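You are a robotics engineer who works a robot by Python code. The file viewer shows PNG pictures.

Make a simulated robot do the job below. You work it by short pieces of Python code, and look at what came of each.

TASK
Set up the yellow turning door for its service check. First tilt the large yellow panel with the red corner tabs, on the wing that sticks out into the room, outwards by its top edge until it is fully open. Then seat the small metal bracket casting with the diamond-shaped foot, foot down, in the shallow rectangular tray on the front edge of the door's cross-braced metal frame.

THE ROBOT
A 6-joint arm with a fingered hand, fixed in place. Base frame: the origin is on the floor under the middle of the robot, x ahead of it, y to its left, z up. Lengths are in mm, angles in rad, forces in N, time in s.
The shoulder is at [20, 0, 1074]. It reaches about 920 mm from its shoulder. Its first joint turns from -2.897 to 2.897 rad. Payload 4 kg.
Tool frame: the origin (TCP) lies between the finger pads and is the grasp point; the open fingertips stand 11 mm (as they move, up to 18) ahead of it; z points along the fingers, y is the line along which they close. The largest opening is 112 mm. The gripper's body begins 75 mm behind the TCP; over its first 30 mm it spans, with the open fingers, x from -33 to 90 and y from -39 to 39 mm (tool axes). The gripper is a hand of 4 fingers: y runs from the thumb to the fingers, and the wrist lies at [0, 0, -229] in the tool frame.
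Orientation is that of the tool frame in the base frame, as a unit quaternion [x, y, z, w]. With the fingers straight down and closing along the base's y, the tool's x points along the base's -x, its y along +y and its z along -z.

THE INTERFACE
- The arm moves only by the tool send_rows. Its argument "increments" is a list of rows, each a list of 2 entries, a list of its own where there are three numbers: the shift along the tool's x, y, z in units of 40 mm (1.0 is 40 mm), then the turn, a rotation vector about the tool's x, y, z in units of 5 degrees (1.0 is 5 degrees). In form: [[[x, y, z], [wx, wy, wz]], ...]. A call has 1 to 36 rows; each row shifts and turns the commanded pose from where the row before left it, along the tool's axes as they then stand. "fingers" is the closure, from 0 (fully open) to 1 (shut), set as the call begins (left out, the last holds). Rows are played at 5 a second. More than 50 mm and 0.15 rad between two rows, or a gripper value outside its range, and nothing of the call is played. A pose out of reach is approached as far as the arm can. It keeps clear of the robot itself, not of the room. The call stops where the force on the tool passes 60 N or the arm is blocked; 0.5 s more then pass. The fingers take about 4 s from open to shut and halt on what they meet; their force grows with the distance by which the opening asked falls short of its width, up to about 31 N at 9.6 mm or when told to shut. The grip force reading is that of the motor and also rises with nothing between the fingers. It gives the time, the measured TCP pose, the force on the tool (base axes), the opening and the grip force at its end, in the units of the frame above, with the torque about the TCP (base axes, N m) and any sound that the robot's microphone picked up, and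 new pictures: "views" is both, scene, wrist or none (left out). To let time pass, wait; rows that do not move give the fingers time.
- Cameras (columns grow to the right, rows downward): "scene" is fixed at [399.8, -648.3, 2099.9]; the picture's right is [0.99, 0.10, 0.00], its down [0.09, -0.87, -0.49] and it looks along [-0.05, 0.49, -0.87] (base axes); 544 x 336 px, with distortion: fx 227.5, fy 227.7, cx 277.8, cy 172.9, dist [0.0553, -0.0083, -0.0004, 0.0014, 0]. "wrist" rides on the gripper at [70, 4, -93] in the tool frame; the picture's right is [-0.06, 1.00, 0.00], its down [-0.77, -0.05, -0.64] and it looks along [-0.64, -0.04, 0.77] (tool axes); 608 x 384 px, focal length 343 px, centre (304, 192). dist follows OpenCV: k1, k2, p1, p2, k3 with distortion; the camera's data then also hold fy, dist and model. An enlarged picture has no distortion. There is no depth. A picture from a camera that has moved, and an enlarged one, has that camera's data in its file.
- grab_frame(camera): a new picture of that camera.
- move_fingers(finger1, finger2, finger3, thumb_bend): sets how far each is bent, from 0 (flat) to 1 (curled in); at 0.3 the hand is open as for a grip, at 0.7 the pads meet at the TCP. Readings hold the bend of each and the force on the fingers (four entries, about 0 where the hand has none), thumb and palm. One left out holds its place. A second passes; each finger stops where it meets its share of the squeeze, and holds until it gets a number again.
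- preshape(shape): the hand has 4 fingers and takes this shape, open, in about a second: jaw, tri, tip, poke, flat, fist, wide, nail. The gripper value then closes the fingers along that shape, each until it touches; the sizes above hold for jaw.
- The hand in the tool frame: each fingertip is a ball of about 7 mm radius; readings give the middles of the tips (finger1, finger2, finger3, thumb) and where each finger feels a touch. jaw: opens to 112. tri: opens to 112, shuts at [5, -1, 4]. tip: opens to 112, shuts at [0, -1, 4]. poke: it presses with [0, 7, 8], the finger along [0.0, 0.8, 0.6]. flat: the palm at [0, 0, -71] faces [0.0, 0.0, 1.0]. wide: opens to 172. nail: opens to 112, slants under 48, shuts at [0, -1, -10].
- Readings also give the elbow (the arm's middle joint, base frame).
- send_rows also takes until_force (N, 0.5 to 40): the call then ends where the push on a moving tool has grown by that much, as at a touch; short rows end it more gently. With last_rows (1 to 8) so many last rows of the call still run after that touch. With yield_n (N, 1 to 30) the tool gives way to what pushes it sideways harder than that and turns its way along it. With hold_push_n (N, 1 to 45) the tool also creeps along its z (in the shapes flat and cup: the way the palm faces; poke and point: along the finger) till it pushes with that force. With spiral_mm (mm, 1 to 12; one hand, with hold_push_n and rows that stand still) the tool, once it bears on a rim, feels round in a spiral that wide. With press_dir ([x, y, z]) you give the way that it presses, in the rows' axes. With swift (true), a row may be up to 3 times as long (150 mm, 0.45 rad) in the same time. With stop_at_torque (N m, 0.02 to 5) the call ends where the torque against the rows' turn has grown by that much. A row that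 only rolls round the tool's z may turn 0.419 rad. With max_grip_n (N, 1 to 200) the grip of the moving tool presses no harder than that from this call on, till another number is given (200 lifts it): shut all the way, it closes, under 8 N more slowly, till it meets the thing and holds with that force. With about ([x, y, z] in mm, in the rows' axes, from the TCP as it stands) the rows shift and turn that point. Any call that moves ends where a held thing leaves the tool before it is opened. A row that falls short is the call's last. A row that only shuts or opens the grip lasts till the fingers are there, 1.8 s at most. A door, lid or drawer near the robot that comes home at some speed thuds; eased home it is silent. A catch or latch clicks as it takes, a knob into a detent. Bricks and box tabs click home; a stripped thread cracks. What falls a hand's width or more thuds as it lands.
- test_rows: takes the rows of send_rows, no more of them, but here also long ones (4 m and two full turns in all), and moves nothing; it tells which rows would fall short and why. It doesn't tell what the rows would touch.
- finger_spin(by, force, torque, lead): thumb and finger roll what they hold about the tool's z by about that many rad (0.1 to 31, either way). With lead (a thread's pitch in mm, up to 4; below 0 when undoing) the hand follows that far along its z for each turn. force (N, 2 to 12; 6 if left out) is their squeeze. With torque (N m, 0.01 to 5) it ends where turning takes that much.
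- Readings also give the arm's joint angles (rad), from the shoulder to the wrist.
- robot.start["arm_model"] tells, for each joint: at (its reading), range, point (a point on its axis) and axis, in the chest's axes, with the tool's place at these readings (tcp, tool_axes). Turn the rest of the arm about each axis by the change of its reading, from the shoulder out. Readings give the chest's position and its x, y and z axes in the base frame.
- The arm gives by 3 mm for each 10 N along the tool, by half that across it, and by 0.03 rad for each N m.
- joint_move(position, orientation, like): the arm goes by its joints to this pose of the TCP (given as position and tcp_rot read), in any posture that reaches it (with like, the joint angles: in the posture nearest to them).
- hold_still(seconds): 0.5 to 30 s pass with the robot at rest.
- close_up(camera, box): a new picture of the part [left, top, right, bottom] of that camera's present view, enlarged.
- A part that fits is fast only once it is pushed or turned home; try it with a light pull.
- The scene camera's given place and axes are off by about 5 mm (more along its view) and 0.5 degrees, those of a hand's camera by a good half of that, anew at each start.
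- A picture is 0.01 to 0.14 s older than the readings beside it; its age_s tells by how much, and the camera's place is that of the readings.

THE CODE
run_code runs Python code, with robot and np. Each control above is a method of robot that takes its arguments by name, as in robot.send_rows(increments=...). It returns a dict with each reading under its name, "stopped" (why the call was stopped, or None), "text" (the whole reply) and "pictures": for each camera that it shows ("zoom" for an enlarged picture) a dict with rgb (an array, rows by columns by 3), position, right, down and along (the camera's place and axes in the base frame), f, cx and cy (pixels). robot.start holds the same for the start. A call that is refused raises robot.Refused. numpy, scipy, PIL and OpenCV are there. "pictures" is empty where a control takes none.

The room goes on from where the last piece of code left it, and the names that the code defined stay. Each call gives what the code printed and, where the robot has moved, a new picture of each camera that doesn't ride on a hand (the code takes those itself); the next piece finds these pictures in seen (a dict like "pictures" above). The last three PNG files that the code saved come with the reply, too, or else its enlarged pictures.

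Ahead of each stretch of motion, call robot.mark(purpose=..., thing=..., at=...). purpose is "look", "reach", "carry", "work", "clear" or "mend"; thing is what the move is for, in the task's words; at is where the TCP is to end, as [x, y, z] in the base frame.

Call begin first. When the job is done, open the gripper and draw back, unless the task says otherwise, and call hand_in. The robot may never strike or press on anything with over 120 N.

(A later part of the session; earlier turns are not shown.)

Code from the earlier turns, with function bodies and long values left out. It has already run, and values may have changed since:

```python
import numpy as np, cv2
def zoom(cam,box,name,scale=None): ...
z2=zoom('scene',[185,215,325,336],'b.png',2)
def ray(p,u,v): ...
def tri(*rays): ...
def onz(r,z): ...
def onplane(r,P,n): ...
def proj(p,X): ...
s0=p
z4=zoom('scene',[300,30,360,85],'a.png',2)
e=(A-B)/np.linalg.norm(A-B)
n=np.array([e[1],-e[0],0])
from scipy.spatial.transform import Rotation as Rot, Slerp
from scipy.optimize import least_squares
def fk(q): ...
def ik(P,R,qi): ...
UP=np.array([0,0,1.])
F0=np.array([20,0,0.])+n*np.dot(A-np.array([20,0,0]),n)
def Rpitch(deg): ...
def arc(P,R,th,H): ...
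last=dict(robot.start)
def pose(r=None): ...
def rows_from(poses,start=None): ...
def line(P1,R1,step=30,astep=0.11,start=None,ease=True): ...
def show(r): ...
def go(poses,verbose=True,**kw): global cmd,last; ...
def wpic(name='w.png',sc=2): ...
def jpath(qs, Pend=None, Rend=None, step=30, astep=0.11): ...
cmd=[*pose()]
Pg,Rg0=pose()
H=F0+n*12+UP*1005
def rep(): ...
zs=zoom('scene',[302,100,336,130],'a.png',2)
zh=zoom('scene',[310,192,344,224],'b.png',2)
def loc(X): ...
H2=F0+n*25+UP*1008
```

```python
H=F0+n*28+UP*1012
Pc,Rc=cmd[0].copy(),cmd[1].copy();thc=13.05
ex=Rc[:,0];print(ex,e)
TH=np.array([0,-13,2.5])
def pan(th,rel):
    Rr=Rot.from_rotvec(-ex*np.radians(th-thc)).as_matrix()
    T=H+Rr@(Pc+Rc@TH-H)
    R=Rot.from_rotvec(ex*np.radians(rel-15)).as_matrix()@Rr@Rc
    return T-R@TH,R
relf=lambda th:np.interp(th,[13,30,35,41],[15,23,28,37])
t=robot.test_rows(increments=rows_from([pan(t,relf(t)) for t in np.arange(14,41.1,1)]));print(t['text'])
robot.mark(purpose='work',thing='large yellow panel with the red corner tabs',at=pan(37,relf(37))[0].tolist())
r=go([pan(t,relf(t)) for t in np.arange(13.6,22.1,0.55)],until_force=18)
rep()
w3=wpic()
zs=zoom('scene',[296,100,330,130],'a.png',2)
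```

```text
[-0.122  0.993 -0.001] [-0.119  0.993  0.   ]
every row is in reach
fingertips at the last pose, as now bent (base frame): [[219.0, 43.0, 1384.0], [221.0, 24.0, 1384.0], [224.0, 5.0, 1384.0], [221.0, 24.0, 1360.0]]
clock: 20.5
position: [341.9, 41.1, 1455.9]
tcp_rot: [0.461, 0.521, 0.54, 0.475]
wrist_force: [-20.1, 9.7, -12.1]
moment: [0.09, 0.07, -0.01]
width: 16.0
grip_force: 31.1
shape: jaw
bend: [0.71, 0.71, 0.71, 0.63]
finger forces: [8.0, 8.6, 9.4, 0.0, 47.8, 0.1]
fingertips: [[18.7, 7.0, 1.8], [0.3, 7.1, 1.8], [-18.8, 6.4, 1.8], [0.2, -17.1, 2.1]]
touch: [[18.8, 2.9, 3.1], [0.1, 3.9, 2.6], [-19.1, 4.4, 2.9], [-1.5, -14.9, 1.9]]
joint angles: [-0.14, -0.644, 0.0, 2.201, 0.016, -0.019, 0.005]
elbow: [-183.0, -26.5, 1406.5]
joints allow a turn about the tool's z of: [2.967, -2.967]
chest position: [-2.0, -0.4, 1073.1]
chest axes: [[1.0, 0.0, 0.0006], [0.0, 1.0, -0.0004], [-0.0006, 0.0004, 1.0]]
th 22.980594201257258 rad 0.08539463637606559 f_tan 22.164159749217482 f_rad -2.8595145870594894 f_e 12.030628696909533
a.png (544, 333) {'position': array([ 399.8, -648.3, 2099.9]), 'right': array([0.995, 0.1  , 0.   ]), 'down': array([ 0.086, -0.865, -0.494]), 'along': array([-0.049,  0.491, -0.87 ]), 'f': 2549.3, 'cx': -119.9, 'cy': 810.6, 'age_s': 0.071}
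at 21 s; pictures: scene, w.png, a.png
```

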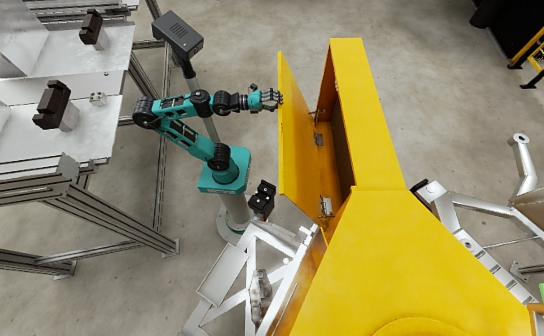

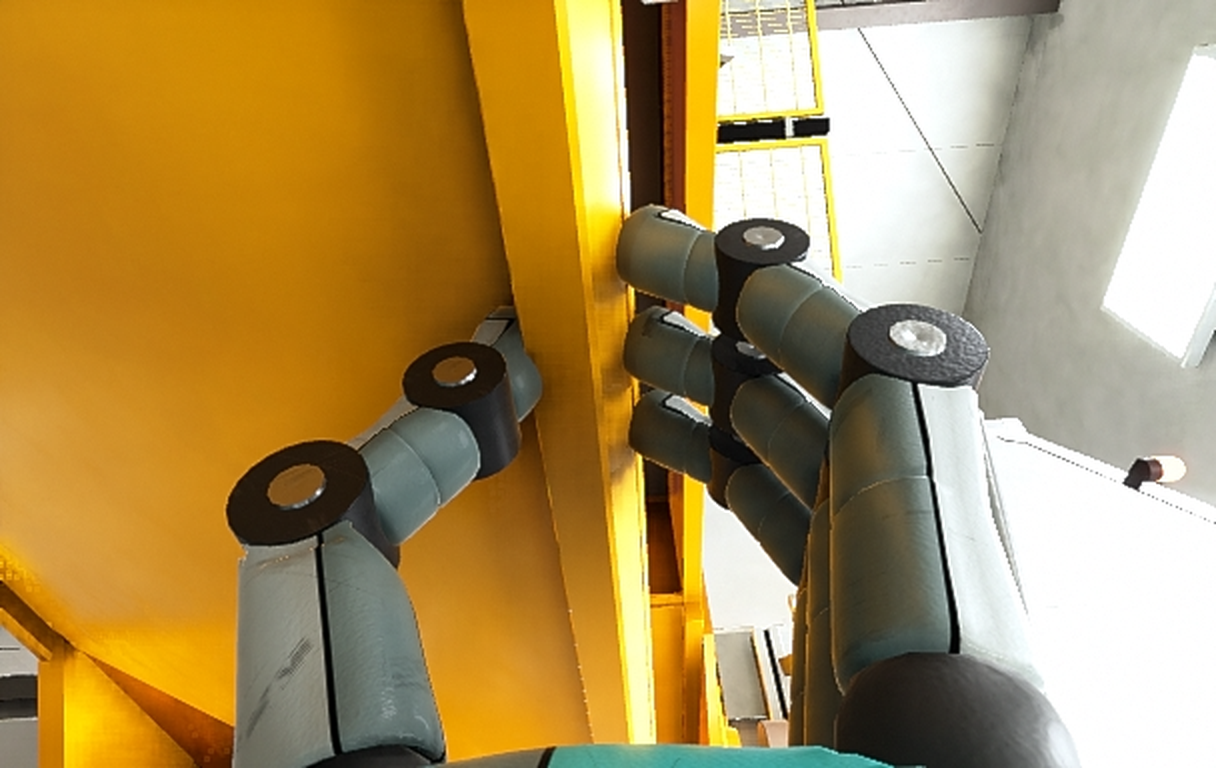

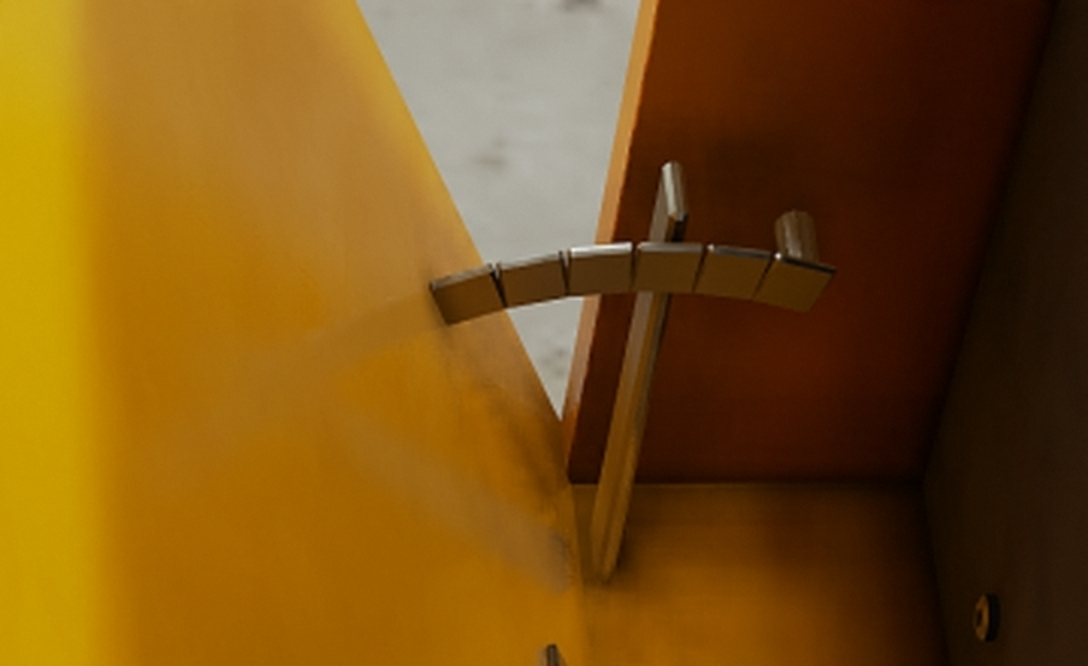

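```python
z4b=zoom('scene',[300,30,360,85],'a.png',2)
zc=zoom('scene',[360,290,470,336],'b.png',2)
z2b=zoom('scene',[185,215,325,336],'c.png',2)
```

```text
a.png (544, 333) {'position': array([ 399.8, -648.3, 2099.9]), 'right': array([0.995, 0.1  , 0.   ]), 'down': array([ 0.086, -0.865, -0.494]), 'along': array([-0.049,  0.491, -0.87 ]), 'f': 1417.5, 'cx': -47.3, 'cy': 871.3, 'age_s': 0.078}
b.png (544, 333) {'position': array([ 399.8, -648.3, 2099.9]), 'right': array([0.995, 0.1  , 0.   ]), 'down': array([ 0.086, -0.865, -0.494]), 'along': array([-0.049,  0.491, -0.87 ]), 'f': 1188.2, 'cx': -415.6, 'cy': -539.4, 'age_s': 0.078}
c.png (544, 333) {'position': array([ 399.8, -648.3, 2099.9]), 'right': array([0.995, 0.1  , 0.   ]), 'down': array([ 0.086, -0.865, -0.494]), 'along': array([-0.049,  0.491, -0.87 ]), 'f': 644.8, 'cx': 335.7, 'cy': -118.2, 'age_s': 0.078}
at 21 s; pictures: a.png, b.png, c.png
```

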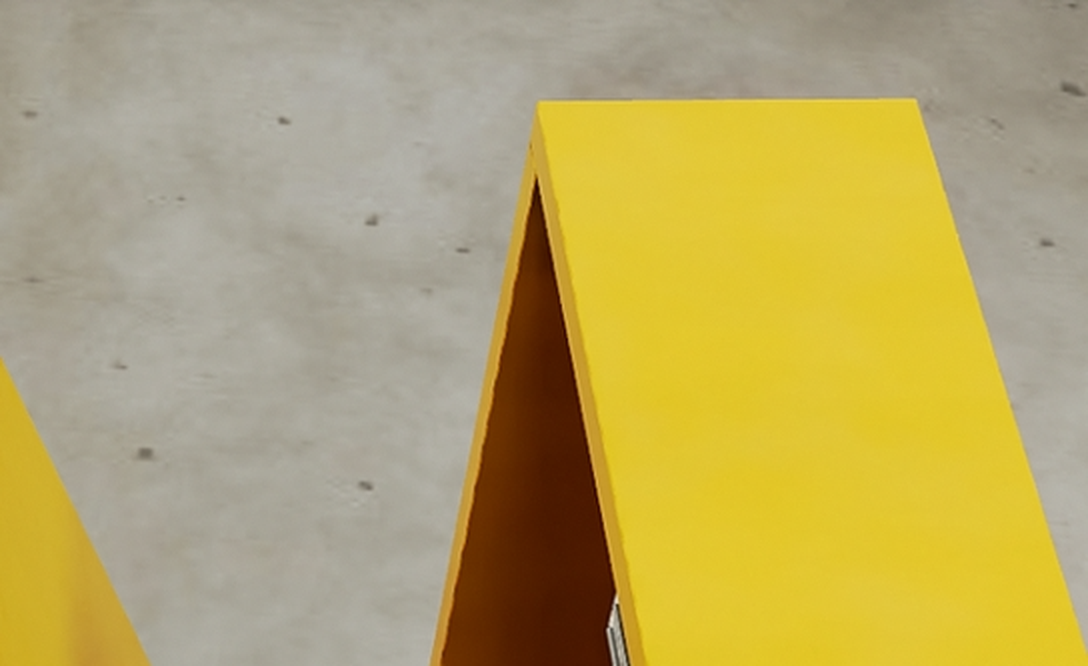

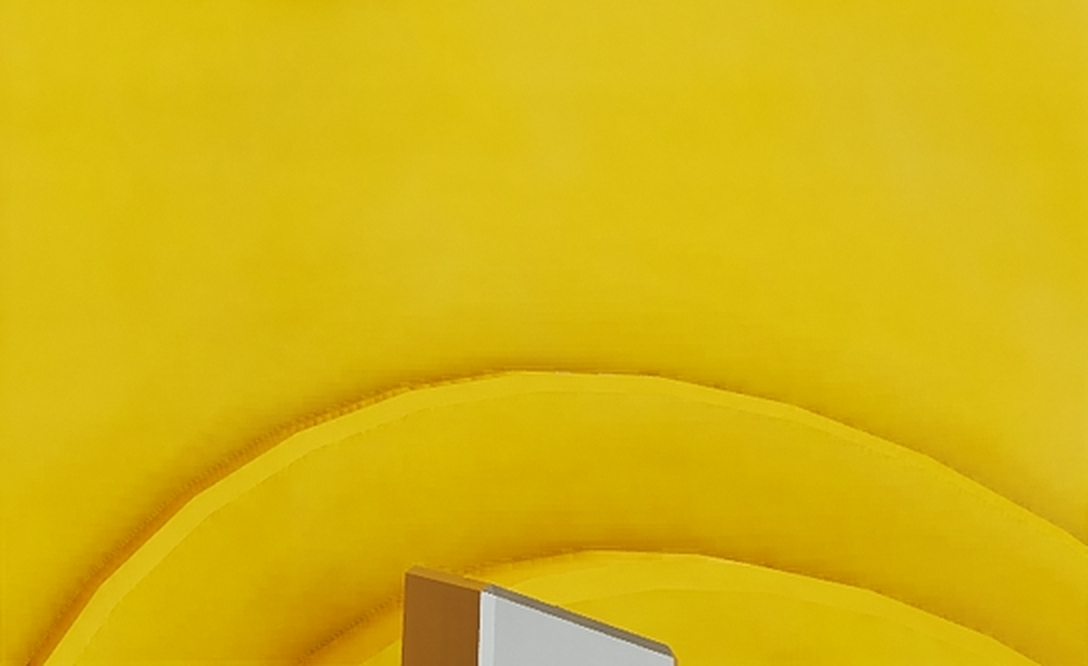

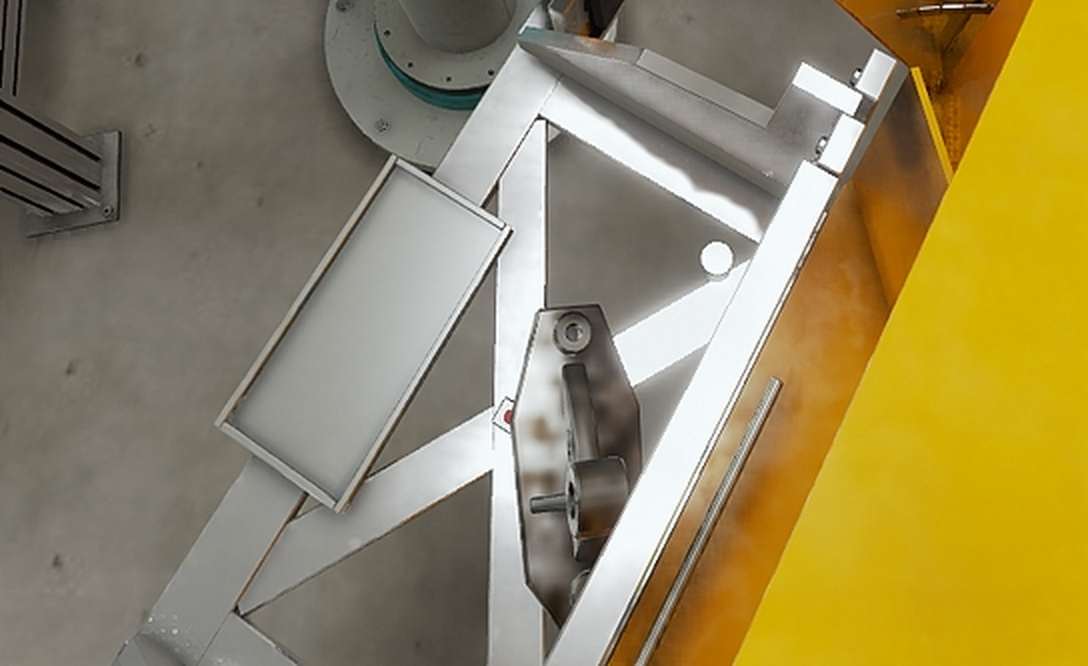

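```python
BK0=onz(ray(z4,430,48.5),1510);print(BK0,onz(ray(z4b,458,49),1510))
cp=np.array([onz(ray(zc,u/2,v/2),1518)[:2] for u,v in [(40,660),(185,503),(400,392),(655,375),(925,453),(1080,538)]])
s=least_squares(lambda x:np.hypot(*(cp-x[:2]).T)-x[2],[700,-800,100]);print(s.x);PV=s.x[:2]
relf=lambda th:np.interp(th,[21.85,30,35,41],[19.16,21,28,37])
r=go([pan(t,relf(t)) for t in np.arange(22.4,29.7,0.55)],until_force=22)
rep()
w3=wpic()
zs=zoom('scene',[296,100,330,130],'a.png',2)
z4b=zoom('scene',[300,30,360,85],'b.png',2)
```

```text
[ 638.393  391.41  1510.   ] [ 658.24   392.779 1510.   ]
[ 710.135 -806.122  169.932]
clock: 24.4
position: [284.8, 36.3, 1421.0]
tcp_rot: [0.439, 0.492, 0.566, 0.495]
wrist_force: [-23.8, 13.8, -20.3]
moment: [0.18, 0.21, -0.08]
width: 16.8
grip_force: 30.5
shape: jaw
bend: [0.72, 0.72, 0.72, 0.61]
finger forces: [7.3, 7.9, 8.5, 0.0, 58.9, 0.1]
fingertips: [[19.0, 3.8, 1.2], [0.6, 4.3, 1.1], [-18.4, 5.2, 1.7], [-0.1, -20.5, 3.0]]
touch: [[19.2, -0.1, 2.6], [-0.3, 0.5, 2.7], [-19.8, 0.6, 2.8], [-1.3, -19.4, 1.7]]
joint angles: [-0.061, -0.829, 0.0, 2.433, -0.063, -0.166, 0.007]
elbow: [-243.0, -14.6, 1363.3]
joints allow a turn about the tool's z of: [2.967, -2.967]
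chest position: [-2.1, -0.3, 1073.1]
chest axes: [[1.0, 0.0, 0.0007], [0.0, 1.0, -0.0005], [-0.0007, 0.0005, 1.0]]
th 30.829005816977013 rad -2.4411754508184913 f_tan 29.50093719514515 f_rad -4.8419351864930755 f_e 16.543091839668335
a.png (544, 333) {'position': array([ 399.8, -648.3, 2099.9]), 'right': array([0.995, 0.1  , 0.   ]), 'down': array([ 0.086, -0.865, -0.494]), 'along': array([-0.049,  0.491, -0.87 ]), 'f': 2549.3, 'cx': -119.9, 'cy': 810.6, 'age_s': 0.1}
b.png (544, 333) {'position': array([ 399.8, -648.3, 2099.9]), 'right': array([0.995, 0.1  , 0.   ]), 'down': array([ 0.086, -0.865, -0.494]), 'along': array([-0.049,  0.491, -0.87 ]), 'f': 1417.5, 'cx': -47.3, 'cy': 871.3, 'age_s': 0.1}
at 24 s; pictures: scene, w.png, a.png, b.png
```

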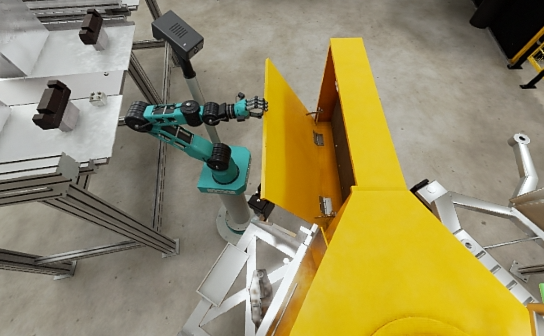

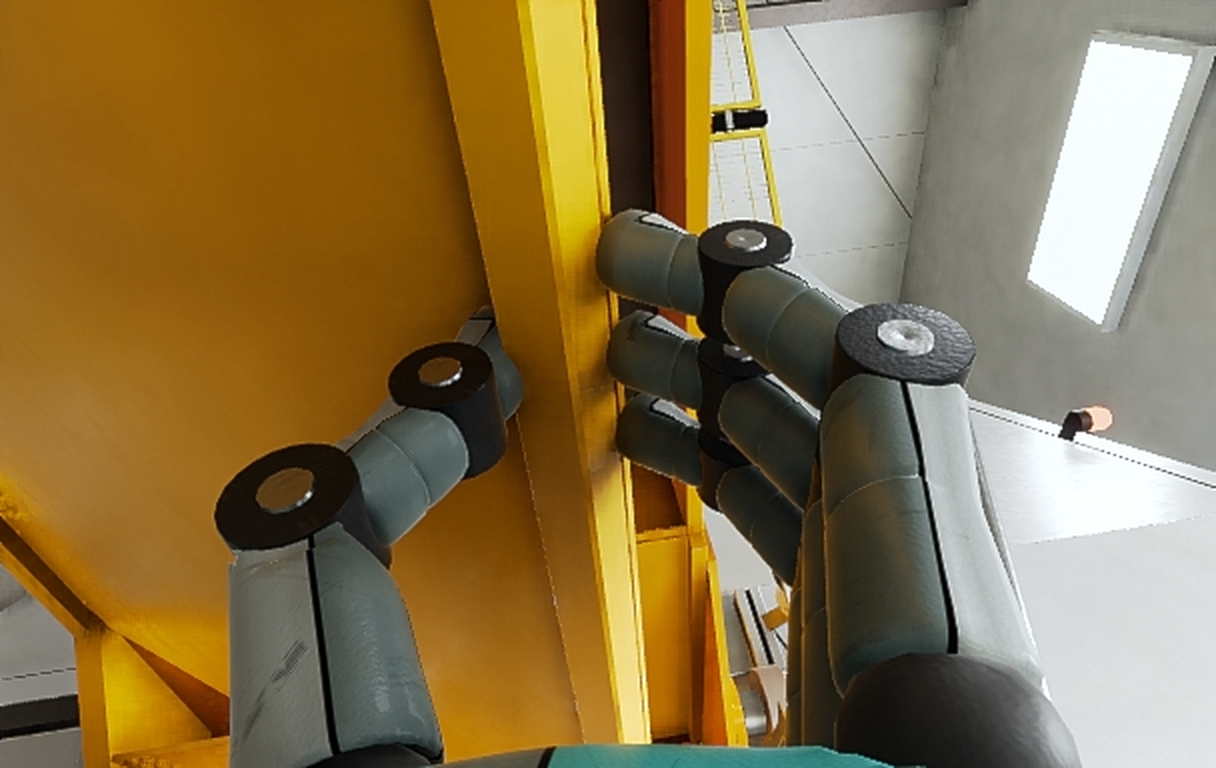

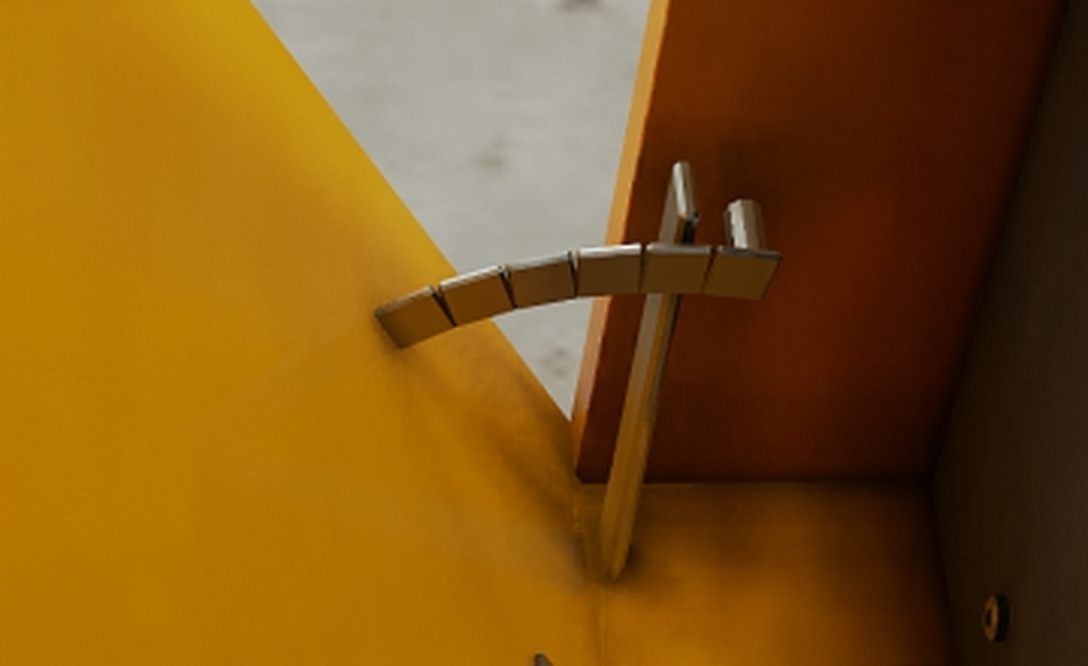

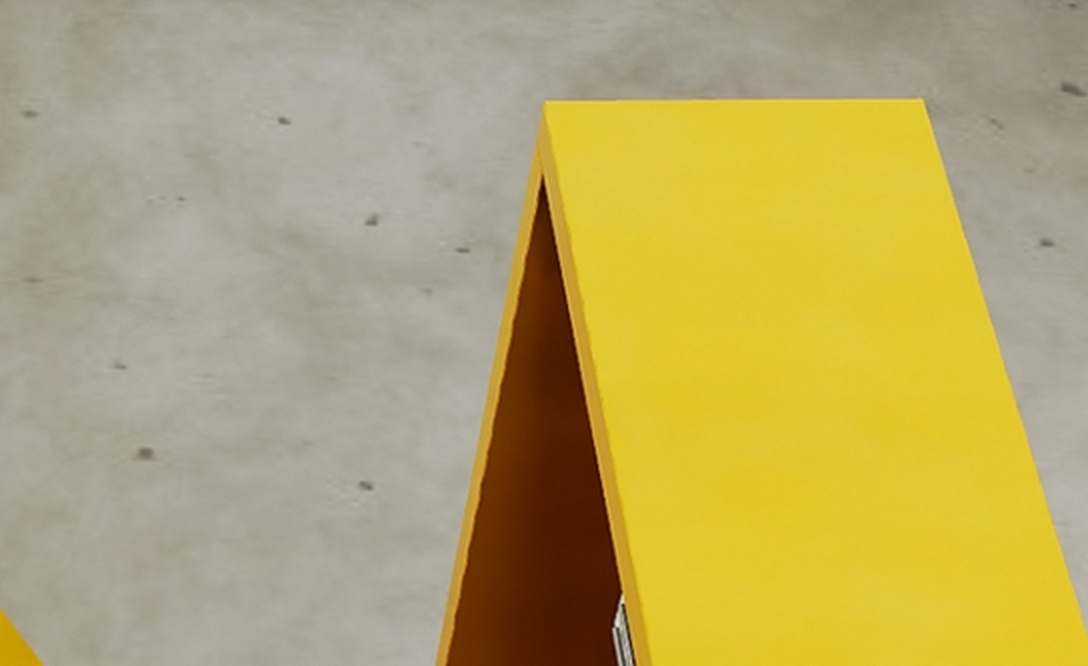

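```python
relf=lambda th:np.interp(th,[29.55,34.5,41],[20.9,26,36])
r=go([pan(t,relf(t)) for t in [30.1,30.65,31.2,31.75,32.2,32.6,32.95,33.25,33.55,33.85,34.15,34.45]],until_force=32)
rep()
w3=wpic()
zs=zoom('scene',[296,100,330,130],'a.png',2)
```

```text
clock: 27.1
position: [257.1, 31.8, 1400.2]
tcp_rot: [0.436, 0.493, 0.568, 0.495]
wrist_force: [-9.5, 14.4, -16.5]
moment: [0.31, -0.11, 0.03]
width: 17.6
grip_force: 31.2
shape: jaw
bend: [0.73, 0.72, 0.72, 0.61]
finger forces: [9.3, 6.9, 6.2, 0.0, 47.6, 0.1]
fingertips: [[18.8, 2.7, -0.2], [0.1, 3.6, 1.7], [-18.4, 5.2, 1.7], [-0.6, -21.4, 2.5]]
touch: [[19.0, 0.2, 2.1], [0.6, 0.3, 1.4], [-18.6, 0.2, 1.5], [-0.7, -21.0, -2.0]]
joint angles: [-0.11, -0.93, 0.0, 2.517, -0.017, -0.15, 0.009]
elbow: [-269.6, -32.4, 1334.2]
joints allow a turn about the tool's z of: [2.967, -2.967]
chest position: [-1.5, -0.1, 1073.1]
chest axes: [[1.0, 0.0, 0.0002], [0.0, 1.0, -0.0007], [-0.0002, 0.0007, 1.0]]
th 34.92842767055315 rad -3.304329016399322 f_tan 16.12145741642994 f_rad -8.37131003942939 f_e 15.431318663116297
a.png (544, 333) {'position': array([ 399.8, -648.3, 2099.9]), 'right': array([0.995, 0.1  , 0.   ]), 'down': array([ 0.086, -0.865, -0.494]), 'along': array([-0.049,  0.491, -0.87 ]), 'f': 2549.3, 'cx': -119.9, 'cy': 810.6, 'age_s': 0.074}
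at 27 s; pictures: scene, w.png, a.png
```

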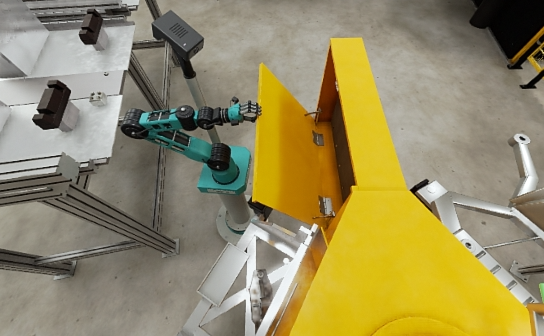

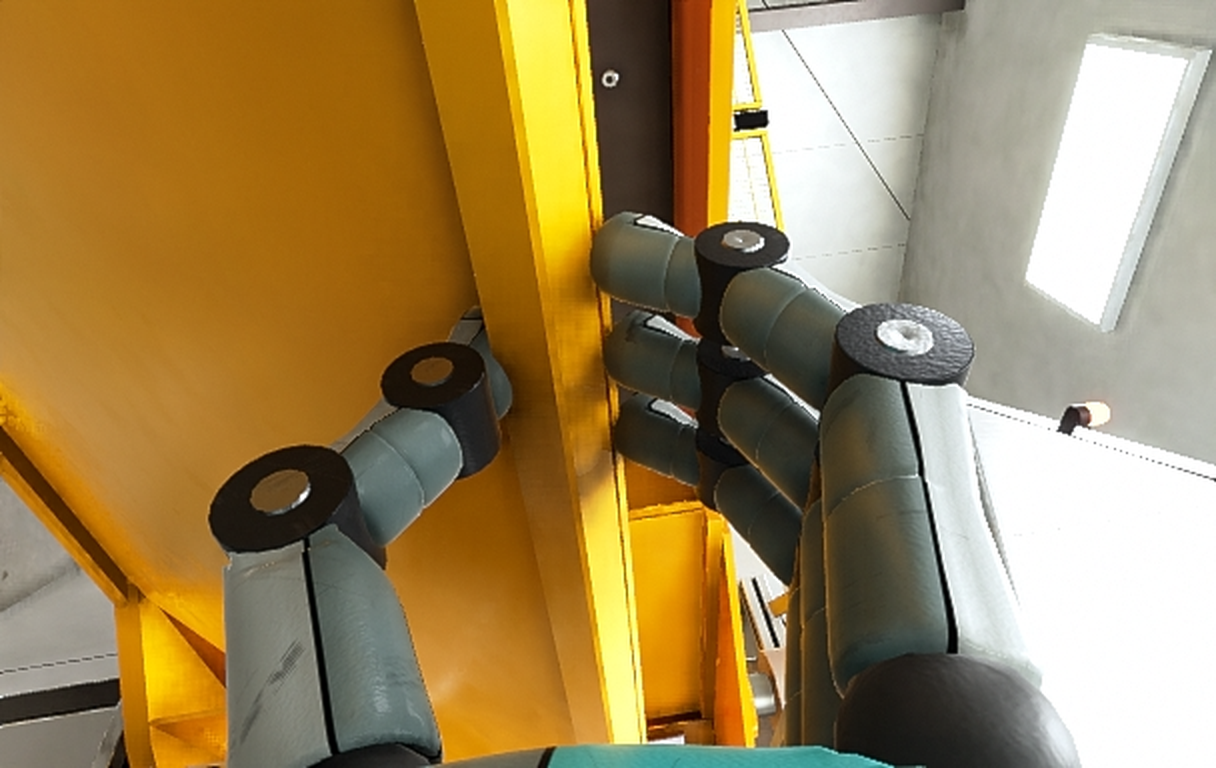

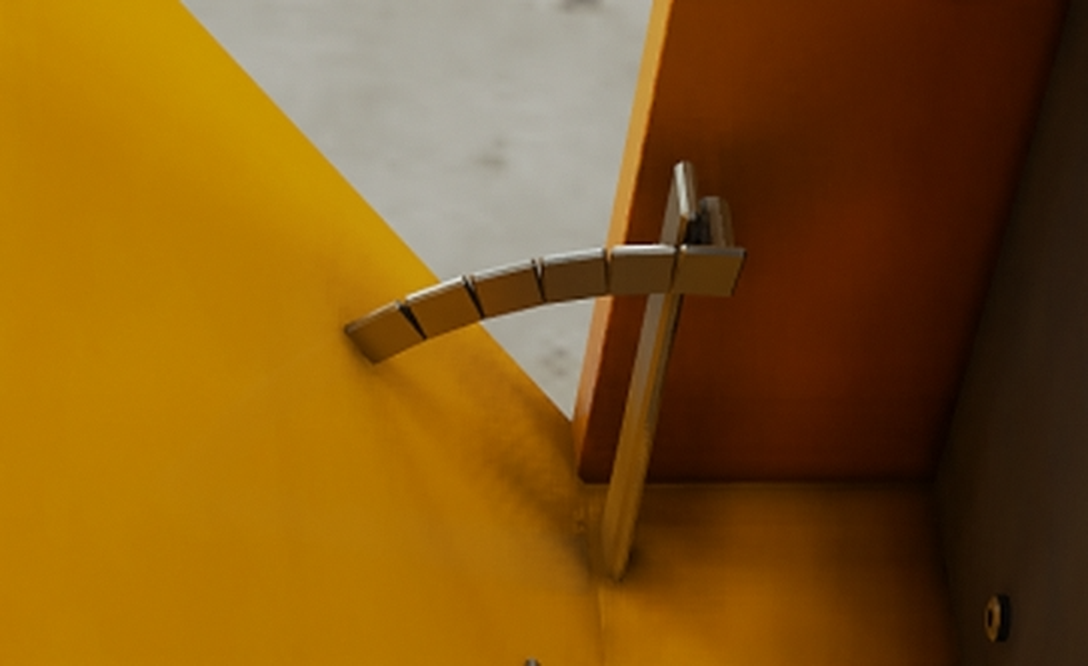

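```python
z2c=zoom('scene',[185,215,325,336],'c.png',2)
z6c=zoom('scene',[230,262,292,335],'a.png',2)
z3c=zoom('scene',[225,170,335,260],'b.png',2)
for z in (900,1000,1100,1200):
    print(z,[onz(ray(z2b,u/2,v/2),z)[:2].round() for u,v in [(572,333),(600,500),(393,155),(513,230),(342,514),(214,424)]])
# depth from the door's small turn
g0=cv2.cvtColor(z2['rgb'],cv2.COLOR_RGB2GRAY);g1=cv2.cvtColor(z2c['rgb'],cv2.COLOR_RGB2GRAY)
pts=np.array([(562,342),(566,505),(528,516),(387,167),(503,238),(335,525),(209,438),(531,127),(235,628),(709,263),(772,386),(865,56),(790,70)],np.float32)/2
p1,st,er=cv2.calcOpticalFlowPyrLK(g0,g1,pts.reshape(-1,1,2),None,winSize=(15,15),maxLevel=2)
dl=-(924-860)/(916-860)*19.9/1200
for a,b in zip(pts,p1[:,0]):
    def f(z):
        X=onz(ray(z2,*a),z[0]);c=np.r_[PV,0]
        return proj(z2c,c+Rot.from_rotvec([0,0,dl]).apply(X-c))-b
    s=least_squares(f,[1000.]);print(a*2,(b-a).round(2),s.x.round(),s.fun.round(2))
```

```text
c.png (544, 333) {'position': array([ 399.8, -648.3, 2099.9]), 'right': array([0.995, 0.1  , 0.   ]), 'down': array([ 0.086, -0.865, -0.494]), 'along': array([-0.049,  0.491, -0.87 ]), 'f': 644.8, 'cx': 335.7, 'cy': -118.2, 'age_s': 0.074}
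a.png (544, 333) {'position': array([ 399.8, -648.3, 2099.9]), 'right': array([0.995, 0.1  , 0.   ]), 'down': array([ 0.086, -0.865, -0.494]), 'along': array([-0.049,  0.491, -0.87 ]), 'f': 1082.9, 'cx': 351.4, 'cy': -419.9, 'age_s': 0.074}
b.png (544, 333) {'position': array([ 399.8, -648.3, 2099.9]), 'right': array([0.995, 0.1  , 0.   ]), 'down': array([ 0.086, -0.865, -0.494]), 'along': array([-0.049,  0.491, -0.87 ]), 'f': 848.2, 'cx': 263.9, 'cy': 10.8, 'age_s': 0.074}
900 [array([ 303., -536.]), array([ 343., -657.]), array([ 120., -404.]), array([ 239., -458.]), array([ 137., -687.]), array([  17., -634.])]
1000 [array([ 311., -545.]), array([ 347., -656.]), array([ 143., -424.]), array([ 253., -474.]), array([ 159., -684.]), array([  49., -635.])]
1100 [array([ 319., -555.]), array([ 352., -655.]), array([ 167., -445.]), array([ 266., -490.]), array([ 181., -681.]), array([  81., -637.])]
1200 [array([ 327., -564.]), array([ 357., -655.]), array([ 190., -465.]), array([ 280., -505.]), array([ 203., -677.]), array([ 113., -638.])]
[562. 342.] [ 6.3  -5.42] [1302.] [-1.57 -1.  ]
[566. 505.] [ 3.44 -5.78] [1137.] [-0.49 -0.29]
[528. 516.] [ 3.58 -6.38] [1168.] [-0.5  -0.31]
[387. 167.] [0.91 0.88] [-1534000.] [ 2.16 -3.64]
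[503. 238.] [ 4.63 -5.37] [1018.] [0.11 0.08]
[335. 525.] [ 2.92 -8.51] [1050.] [0.39 0.26]
[209. 438.] [ 4.34 -9.06] [1009.] [0.02 0.02]
[531. 127.] [ 5.28 -4.57] [960.] [0.09 0.06]
[235. 628.] [ 2.7  -9.29] [929.] [-0.03 -0.02]
[709. 263.] [ 4.18 -3.34] [1021.] [0.01 0.  ]
[772. 386.] [ 3.21 -3.14] [1048.] [0.05 0.03]
[865.  56.] [ 5.96 -2.24] [1234.] [0.14 0.08]
[790.  70.] [ 6.48 -2.48] [1211.] [-0.51 -0.31]
at 27 s; pictures: c.png, a.png, b.png
```

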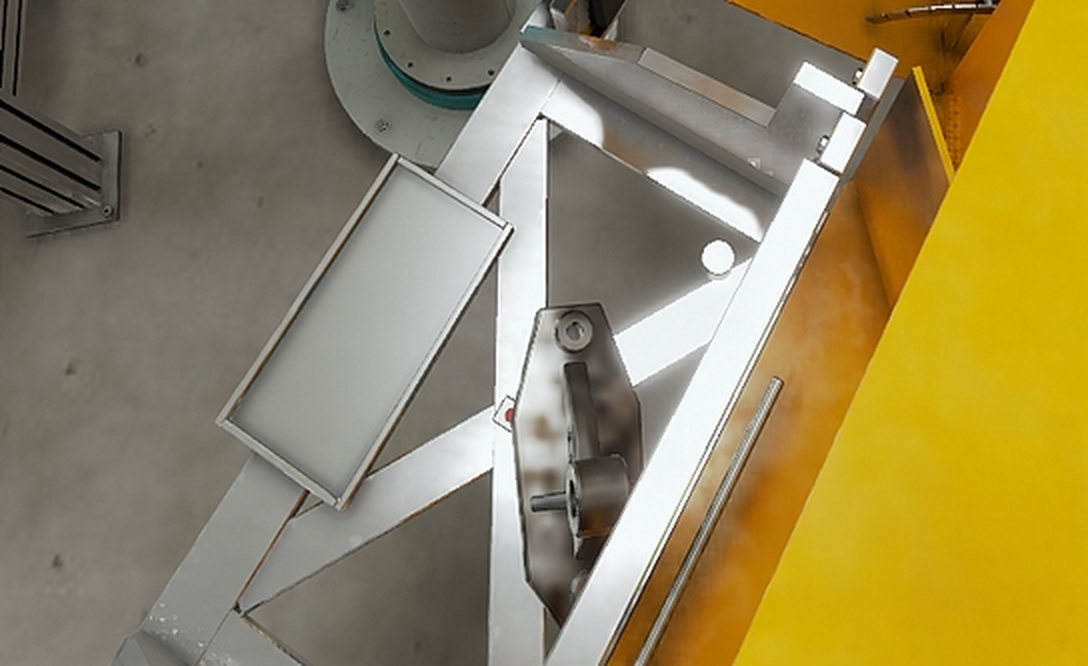

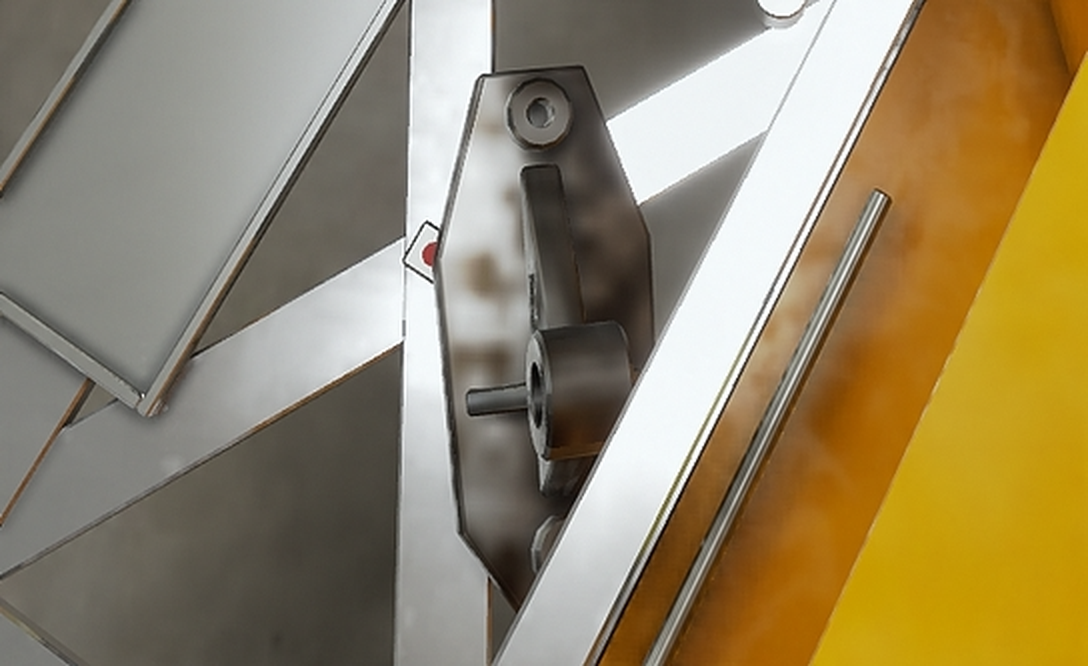

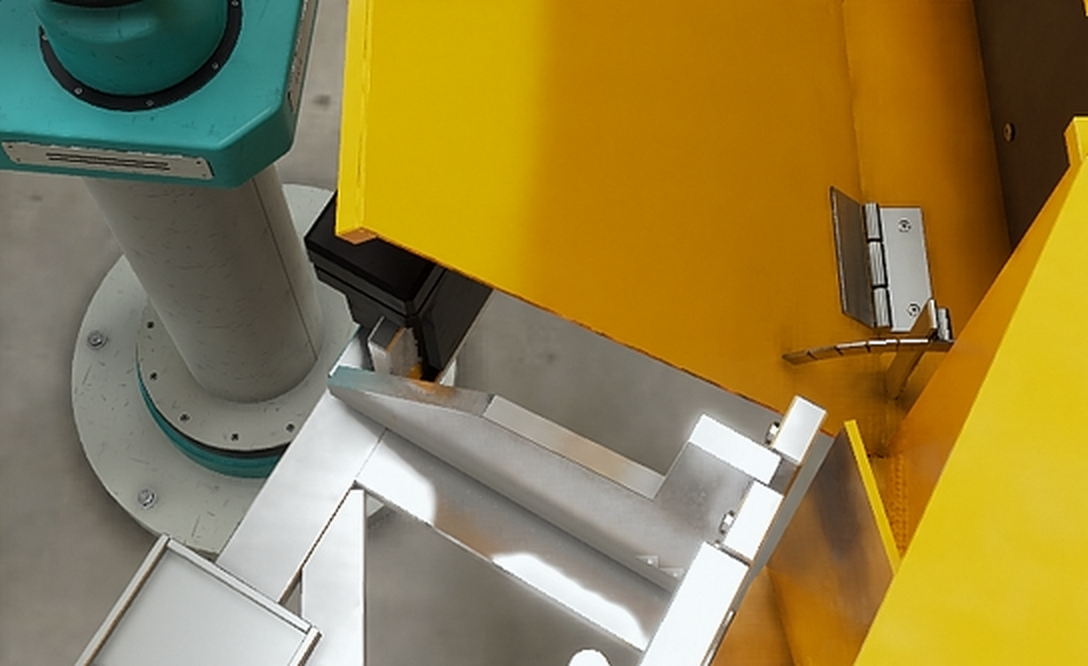

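```python
P0,R0=cmd[0].copy(),cmd[1].copy()
ps=[(P0-n*26*t-UP*7*min(1,t*2.5),R0) for t in np.linspace(1/8,1,8)]
print(robot.test_rows(increments=rows_from(ps))['text'])
r=go(ps,until_force=36)
rep()
w3=wpic()
zs=zoom('scene',[296,100,330,130],'a.png',2)
z4b=zoom('scene',[300,30,360,85],'b.png',2)
```

```text
every row is in reach
fingertips at the last pose, as now bent (base frame): [[231.0, 44.0, 1405.0], [234.0, 25.0, 1406.0], [236.0, 6.0, 1407.0], [239.0, 26.0, 1382.0]]
clock: 29.2
position: [236.9, 23.0, 1397.7]
tcp_rot: [0.431, 0.486, 0.567, 0.506]
wrist_force: [7.4, -6.2, -2.3]
moment: [0.05, -0.5, 0.1]
width: 13.9
grip_force: 30.2
shape: jaw
bend: [0.72, 0.72, 0.71, 0.63]
finger forces: [10.0, 8.7, 7.4, 0.1, 38.3, 0.1]
fingertips: [[18.2, 5.3, 1.7], [0.6, 4.8, 0.5], [-18.5, 6.1, 1.8], [0.0, -20.0, 3.7]]
touch: [[18.7, 2.0, 2.9], [0.3, 2.0, 3.5], [-19.3, 1.2, 4.2], [-0.2, -18.1, -4.2]]
joint angles: [-0.131, -1.007, 0.0, 2.539, 0.014, -0.119, -0.002]
elbow: [-288.1, -38.9, 1314.3]
joints allow a turn about the tool's z of: [2.967, -2.967]
chest position: [1.0, 0.5, 1074.6]
chest axes: [[1.0, 0.0, -0.0004], [0.0, 1.0, 0.0003], [0.0004, -0.0003, 1.0]]
th 37.03415074099796 rad 7.805973768493118 f_tan -3.653296095410921 f_rad -5.922550468846933 f_e -7.0392348413694235
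a.png (544, 333) {'position': array([ 399.8, -648.3, 2099.9]), 'right': array([0.995, 0.1  , 0.   ]), 'down': array([ 0.086, -0.865, -0.494]), 'along': array([-0.049,  0.491, -0.87 ]), 'f': 2549.3, 'cx': -119.9, 'cy': 810.6, 'age_s': 0.101}
b.png (544, 333) {'position': array([ 399.8, -648.3, 2099.9]), 'right': array([0.995, 0.1  , 0.   ]), 'down': array([ 0.086, -0.865, -0.494]), 'along': array([-0.049,  0.491, -0.87 ]), 'f': 1417.5, 'cx': -47.3, 'cy': 871.3, 'age_s': 0.101}
at 29 s; pictures: scene, w.png, a.png, b.png
```

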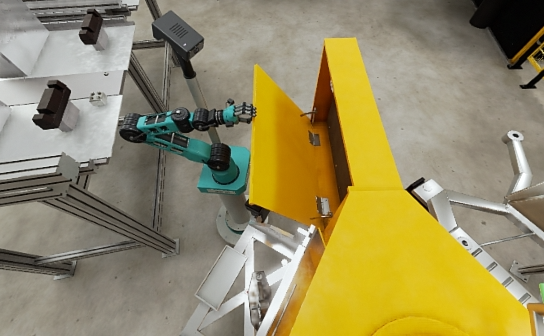

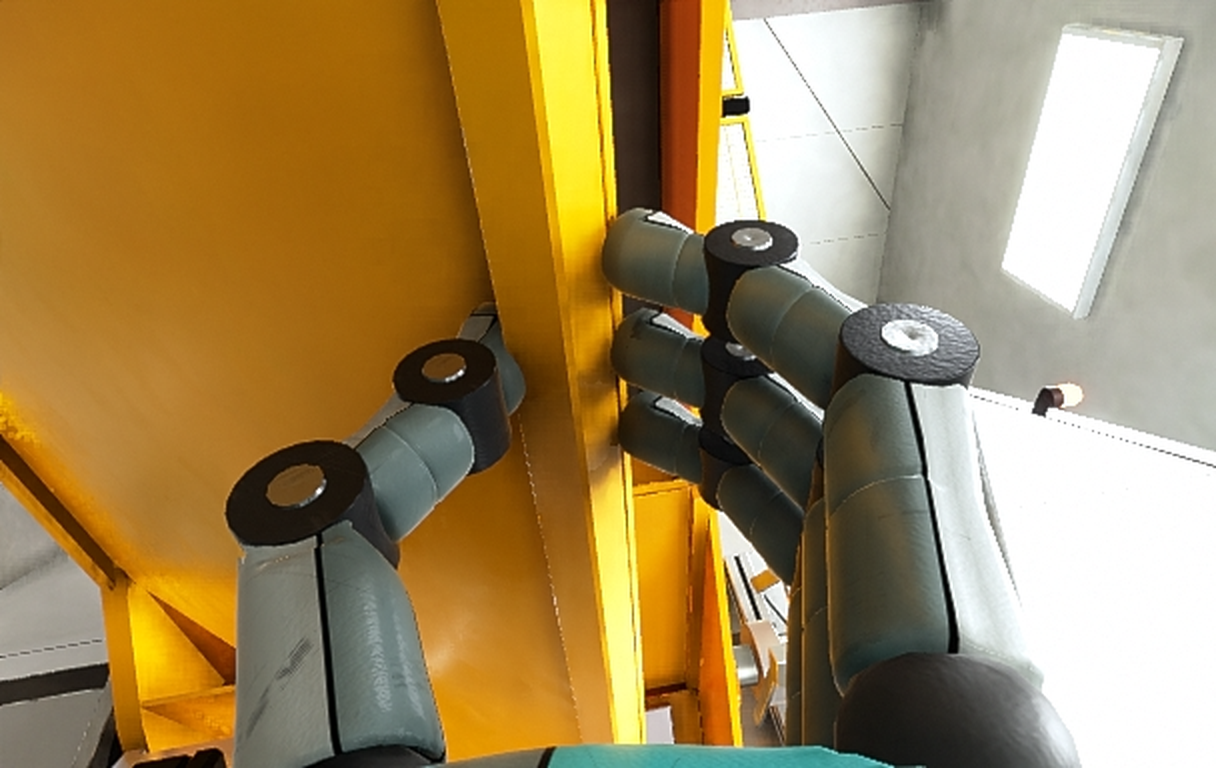

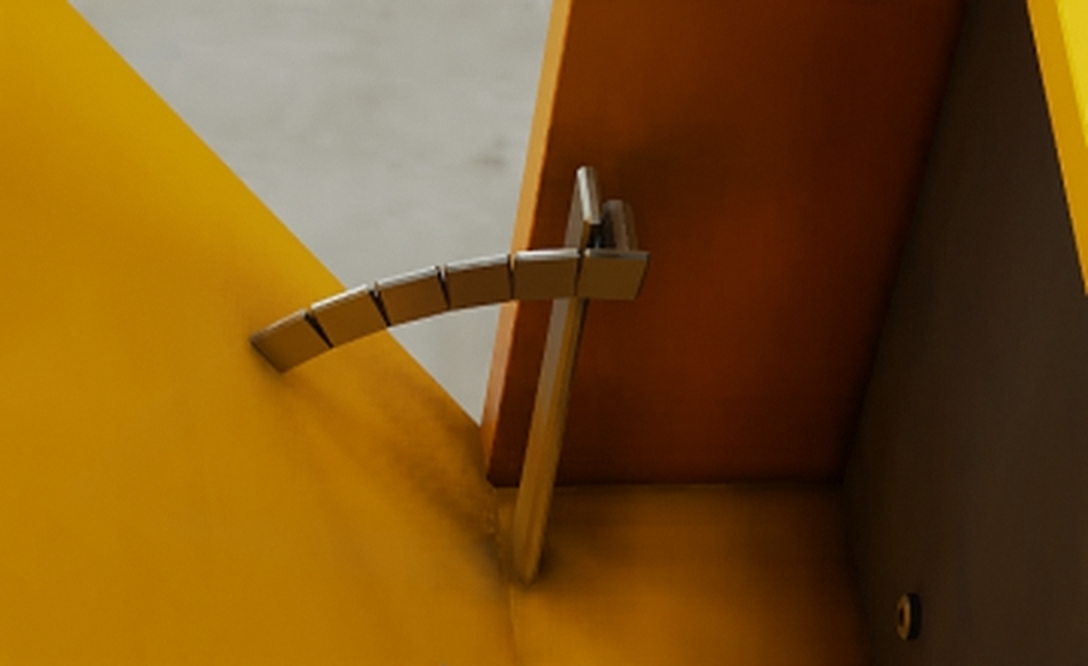

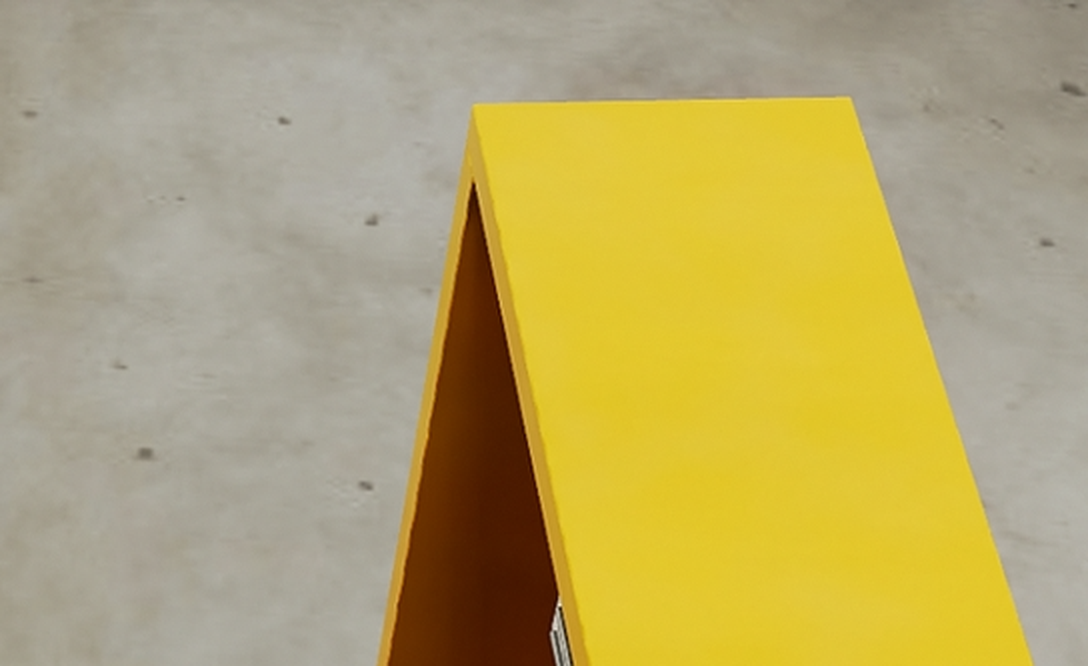

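```python
z2d=zoom('scene',[185,215,325,336],'c.png',2)
z3d=zoom('scene',[225,170,335,260],'b.png',2)
z6d=zoom('scene',[232,265,290,335],'a.png',2)
THO=np.radians(36.8)
pu=-n*np.sin(THO)+UP*np.cos(THO);pn=n*np.cos(THO)+UP*np.sin(THO)
def boxd(X,C,axes,half):
    d=np.abs((X-C)@np.array(axes).T)-half
    return np.linalg.norm(np.maximum(d,0),axis=-1)+np.minimum(d.max(-1),0)
HC=H-n*2.5
obst={'panel':(HC+pu*247-pn*17+e*(-48),[pn,e,pu],np.array([9,360,253])),
      'wing':(F0+n*88+e*(-60)+UP*1257,[n,e,UP],np.array([70,375,255]))}
print('panel corner',HC+pu*498-pn*25+e*(-406),proj(z3d,HC+pu*498-pn*25+e*(-406))*2)
def spheres(q,op=60):
    P,R,J=fk(q);S=[]
    for a,b,rad in [(J[1],J[3],55),(J[3],J[4],55),(J[4],J[5],58),(J[5],P-R[:,2]*170,50),(P-R[:,2]*170,P-R[:,2]*100,42)]:
        for t in np.linspace(0,1,10):S.append(np.r_[a+(b-a)*t,rad])
    h=op/2+7
    for x in (-19,0,19):
        for y,z in [(h,4),(h+12,-15),(max(h+5,52),-40)]:S.append(np.r_[P+R@[x,y,z],9])
    for y,z in [(h,4),(h+12,-15),(max(h+5,52),-40)]:S.append(np.r_[P+R@[0,-y,z],9])
    S.append(np.r_[P+R@[78,4,-103],24]);S.append(np.r_[P+R@[-45,0,-110],24])
    return np.array(S)
def clear(q,op=60):
    S=spheres(q,op);return {k:int((boxd(S[:,:3],*v)-S[:,3]).min()) for k,v in obst.items()}
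def Rzy(z,y):
    z=np.array(z,float);z/=np.linalg.norm(z);y=np.array(y,float);y-=z*(y@z);y/=np.linalg.norm(y);return np.c_[np.cross(y,z),y,z]
BS=np.array([345,-665,1075.])
for z in [(0.45,-0.45,-0.77),(0.55,-0.35,-0.76),(0.6,-0.45,-0.66),(0.3,-0.55,-0.75)]:
    for y in (np.cross([1,0,0],z),[1,0,0]):
        R=Rzy(z,y)
        for d in (0,260):
            q,err=ik(BS-R[:,2]*d,R,[1.2,0.8,0,1,0,0.8,-2]);print(z,R[:,1].round(2),d,q.round(2),round(err),clear(q))
```

```text
c.png (544, 333) {'position': array([ 399.8, -648.3, 2099.9]), 'right': array([0.995, 0.1  , 0.   ]), 'down': array([ 0.086, -0.865, -0.494]), 'along': array([-0.049,  0.491, -0.87 ]), 'f': 644.8, 'cx': 335.7, 'cy': -118.2, 'age_s': 0.101}
b.png (544, 333) {'position': array([ 399.8, -648.3, 2099.9]), 'right': array([0.995, 0.1  , 0.   ]), 'down': array([ 0.086, -0.865, -0.494]), 'along': array([-0.049,  0.491, -0.87 ]), 'f': 848.2, 'cx': 263.9, 'cy': 10.8, 'age_s': 0.101}
a.png (544, 333) {'position': array([ 399.8, -648.3, 2099.9]), 'right': array([0.995, 0.1  , 0.   ]), 'down': array([ 0.086, -0.865, -0.494]), 'along': array([-0.049,  0.491, -0.87 ]), 'f': 1129.9, 'cx': 354.7, 'cy': -452.7, 'age_s': 0.101}
panel corner [ 280.169 -377.636 1395.789] [319.792 254.751]
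(0.45, -0.45, -0.77) [-0.    0.86 -0.5 ] 0 [ 1.24  0.82  0.    1.07 -0.34  0.58 -2.65] 0 {'panel': 104, 'wing': 324}
(0.45, -0.45, -0.77) [-0.    0.86 -0.5 ] 260 [ 1.44  0.35  0.    1.27 -0.62  0.85 -2.52] 0 {'panel': 101, 'wing': 365}
(0.45, -0.45, -0.77) [0.89 0.23 0.39] 0 [ 1.24  0.82  0.    1.07 -0.34  0.58 -1.08] 0 {'panel': 104, 'wing': 317}
(0.45, -0.45, -0.77) [0.89 0.23 0.39] 260 [ 1.44  0.35  0.    1.27 -0.62  0.85 -0.95] 0 {'panel': 106, 'wing': 348}
(0.55, -0.35, -0.76) [-0.    0.91 -0.42] 0 [ 1.31  0.9   0.    0.92 -0.59  0.66 -2.49] 0 {'panel': 139, 'wing': 331}
(0.55, -0.35, -0.76) [-0.    0.91 -0.42] 260 [ 1.6   0.58  0.    0.87 -1.17  0.92 -2.1 ] 0 {'panel': 152, 'wing': 399}
(0.55, -0.35, -0.76) [0.84 0.23 0.5 ] 0 [ 1.31  0.9   0.    0.92 -0.59  0.66 -0.92] 0 {'panel': 139, 'wing': 329}
(0.55, -0.35, -0.76) [0.84 0.23 0.5 ] 260 [ 1.6   0.58  0.    0.87 -1.17  0.92 -0.53] 0 {'panel': 149, 'wing': 387}
(0.6, -0.45, -0.66) [ 0.    0.83 -0.56] 0 [ 1.31  0.82  0.    1.17 -0.52  0.37 -2.69] 0 {'panel': 134, 'wing': 332}
(0.6, -0.45, -0.66) [ 0.    0.83 -0.56] 260 [ 1.63  0.34  0.    1.47 -0.84  0.57 -2.66] 0 {'panel': 143, 'wing': 402}
(0.6, -0.45, -0.66) [0.8  0.34 0.5 ] 0 [ 1.31  0.82  0.    1.17 -0.52  0.37 -1.12] 0 {'panel': 134, 'wing': 326}
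(0.6, -0.45, -0.66) [0.8  0.34 0.5 ] 260 [ 1.63  0.34  0.    1.47 -0.84  0.57 -1.09] 0 {'panel': 162, 'wing': 389}
(0.3, -0.55, -0.75) [-0.    0.81 -0.59] 0 [ 1.13  0.78  0.    1.16 -0.05  0.51 -2.77] 0 {'panel': 65, 'wing': 300}
(0.3, -0.55, -0.75) [-0.    0.81 -0.59] 260 [ 1.16  0.23  0.    1.45 -0.08  0.77 -2.76] 0 {'panel': 28, 'wing': 303}
(0.3, -0.55, -0.75) [0.95 0.18 0.25] 0 [ 1.13  0.78  0.    1.16 -0.05  0.51 -1.2 ] 0 {'panel': 65, 'wing': 300}
(0.3, -0.55, -0.75) [0.95 0.18 0.25] 260 [ 1.16  0.23  0.    1.45 -0.08  0.77 -1.19] 0 {'panel': 28, 'wing': 298}
at 29 s; pictures: c.png, b.png, a.png
```

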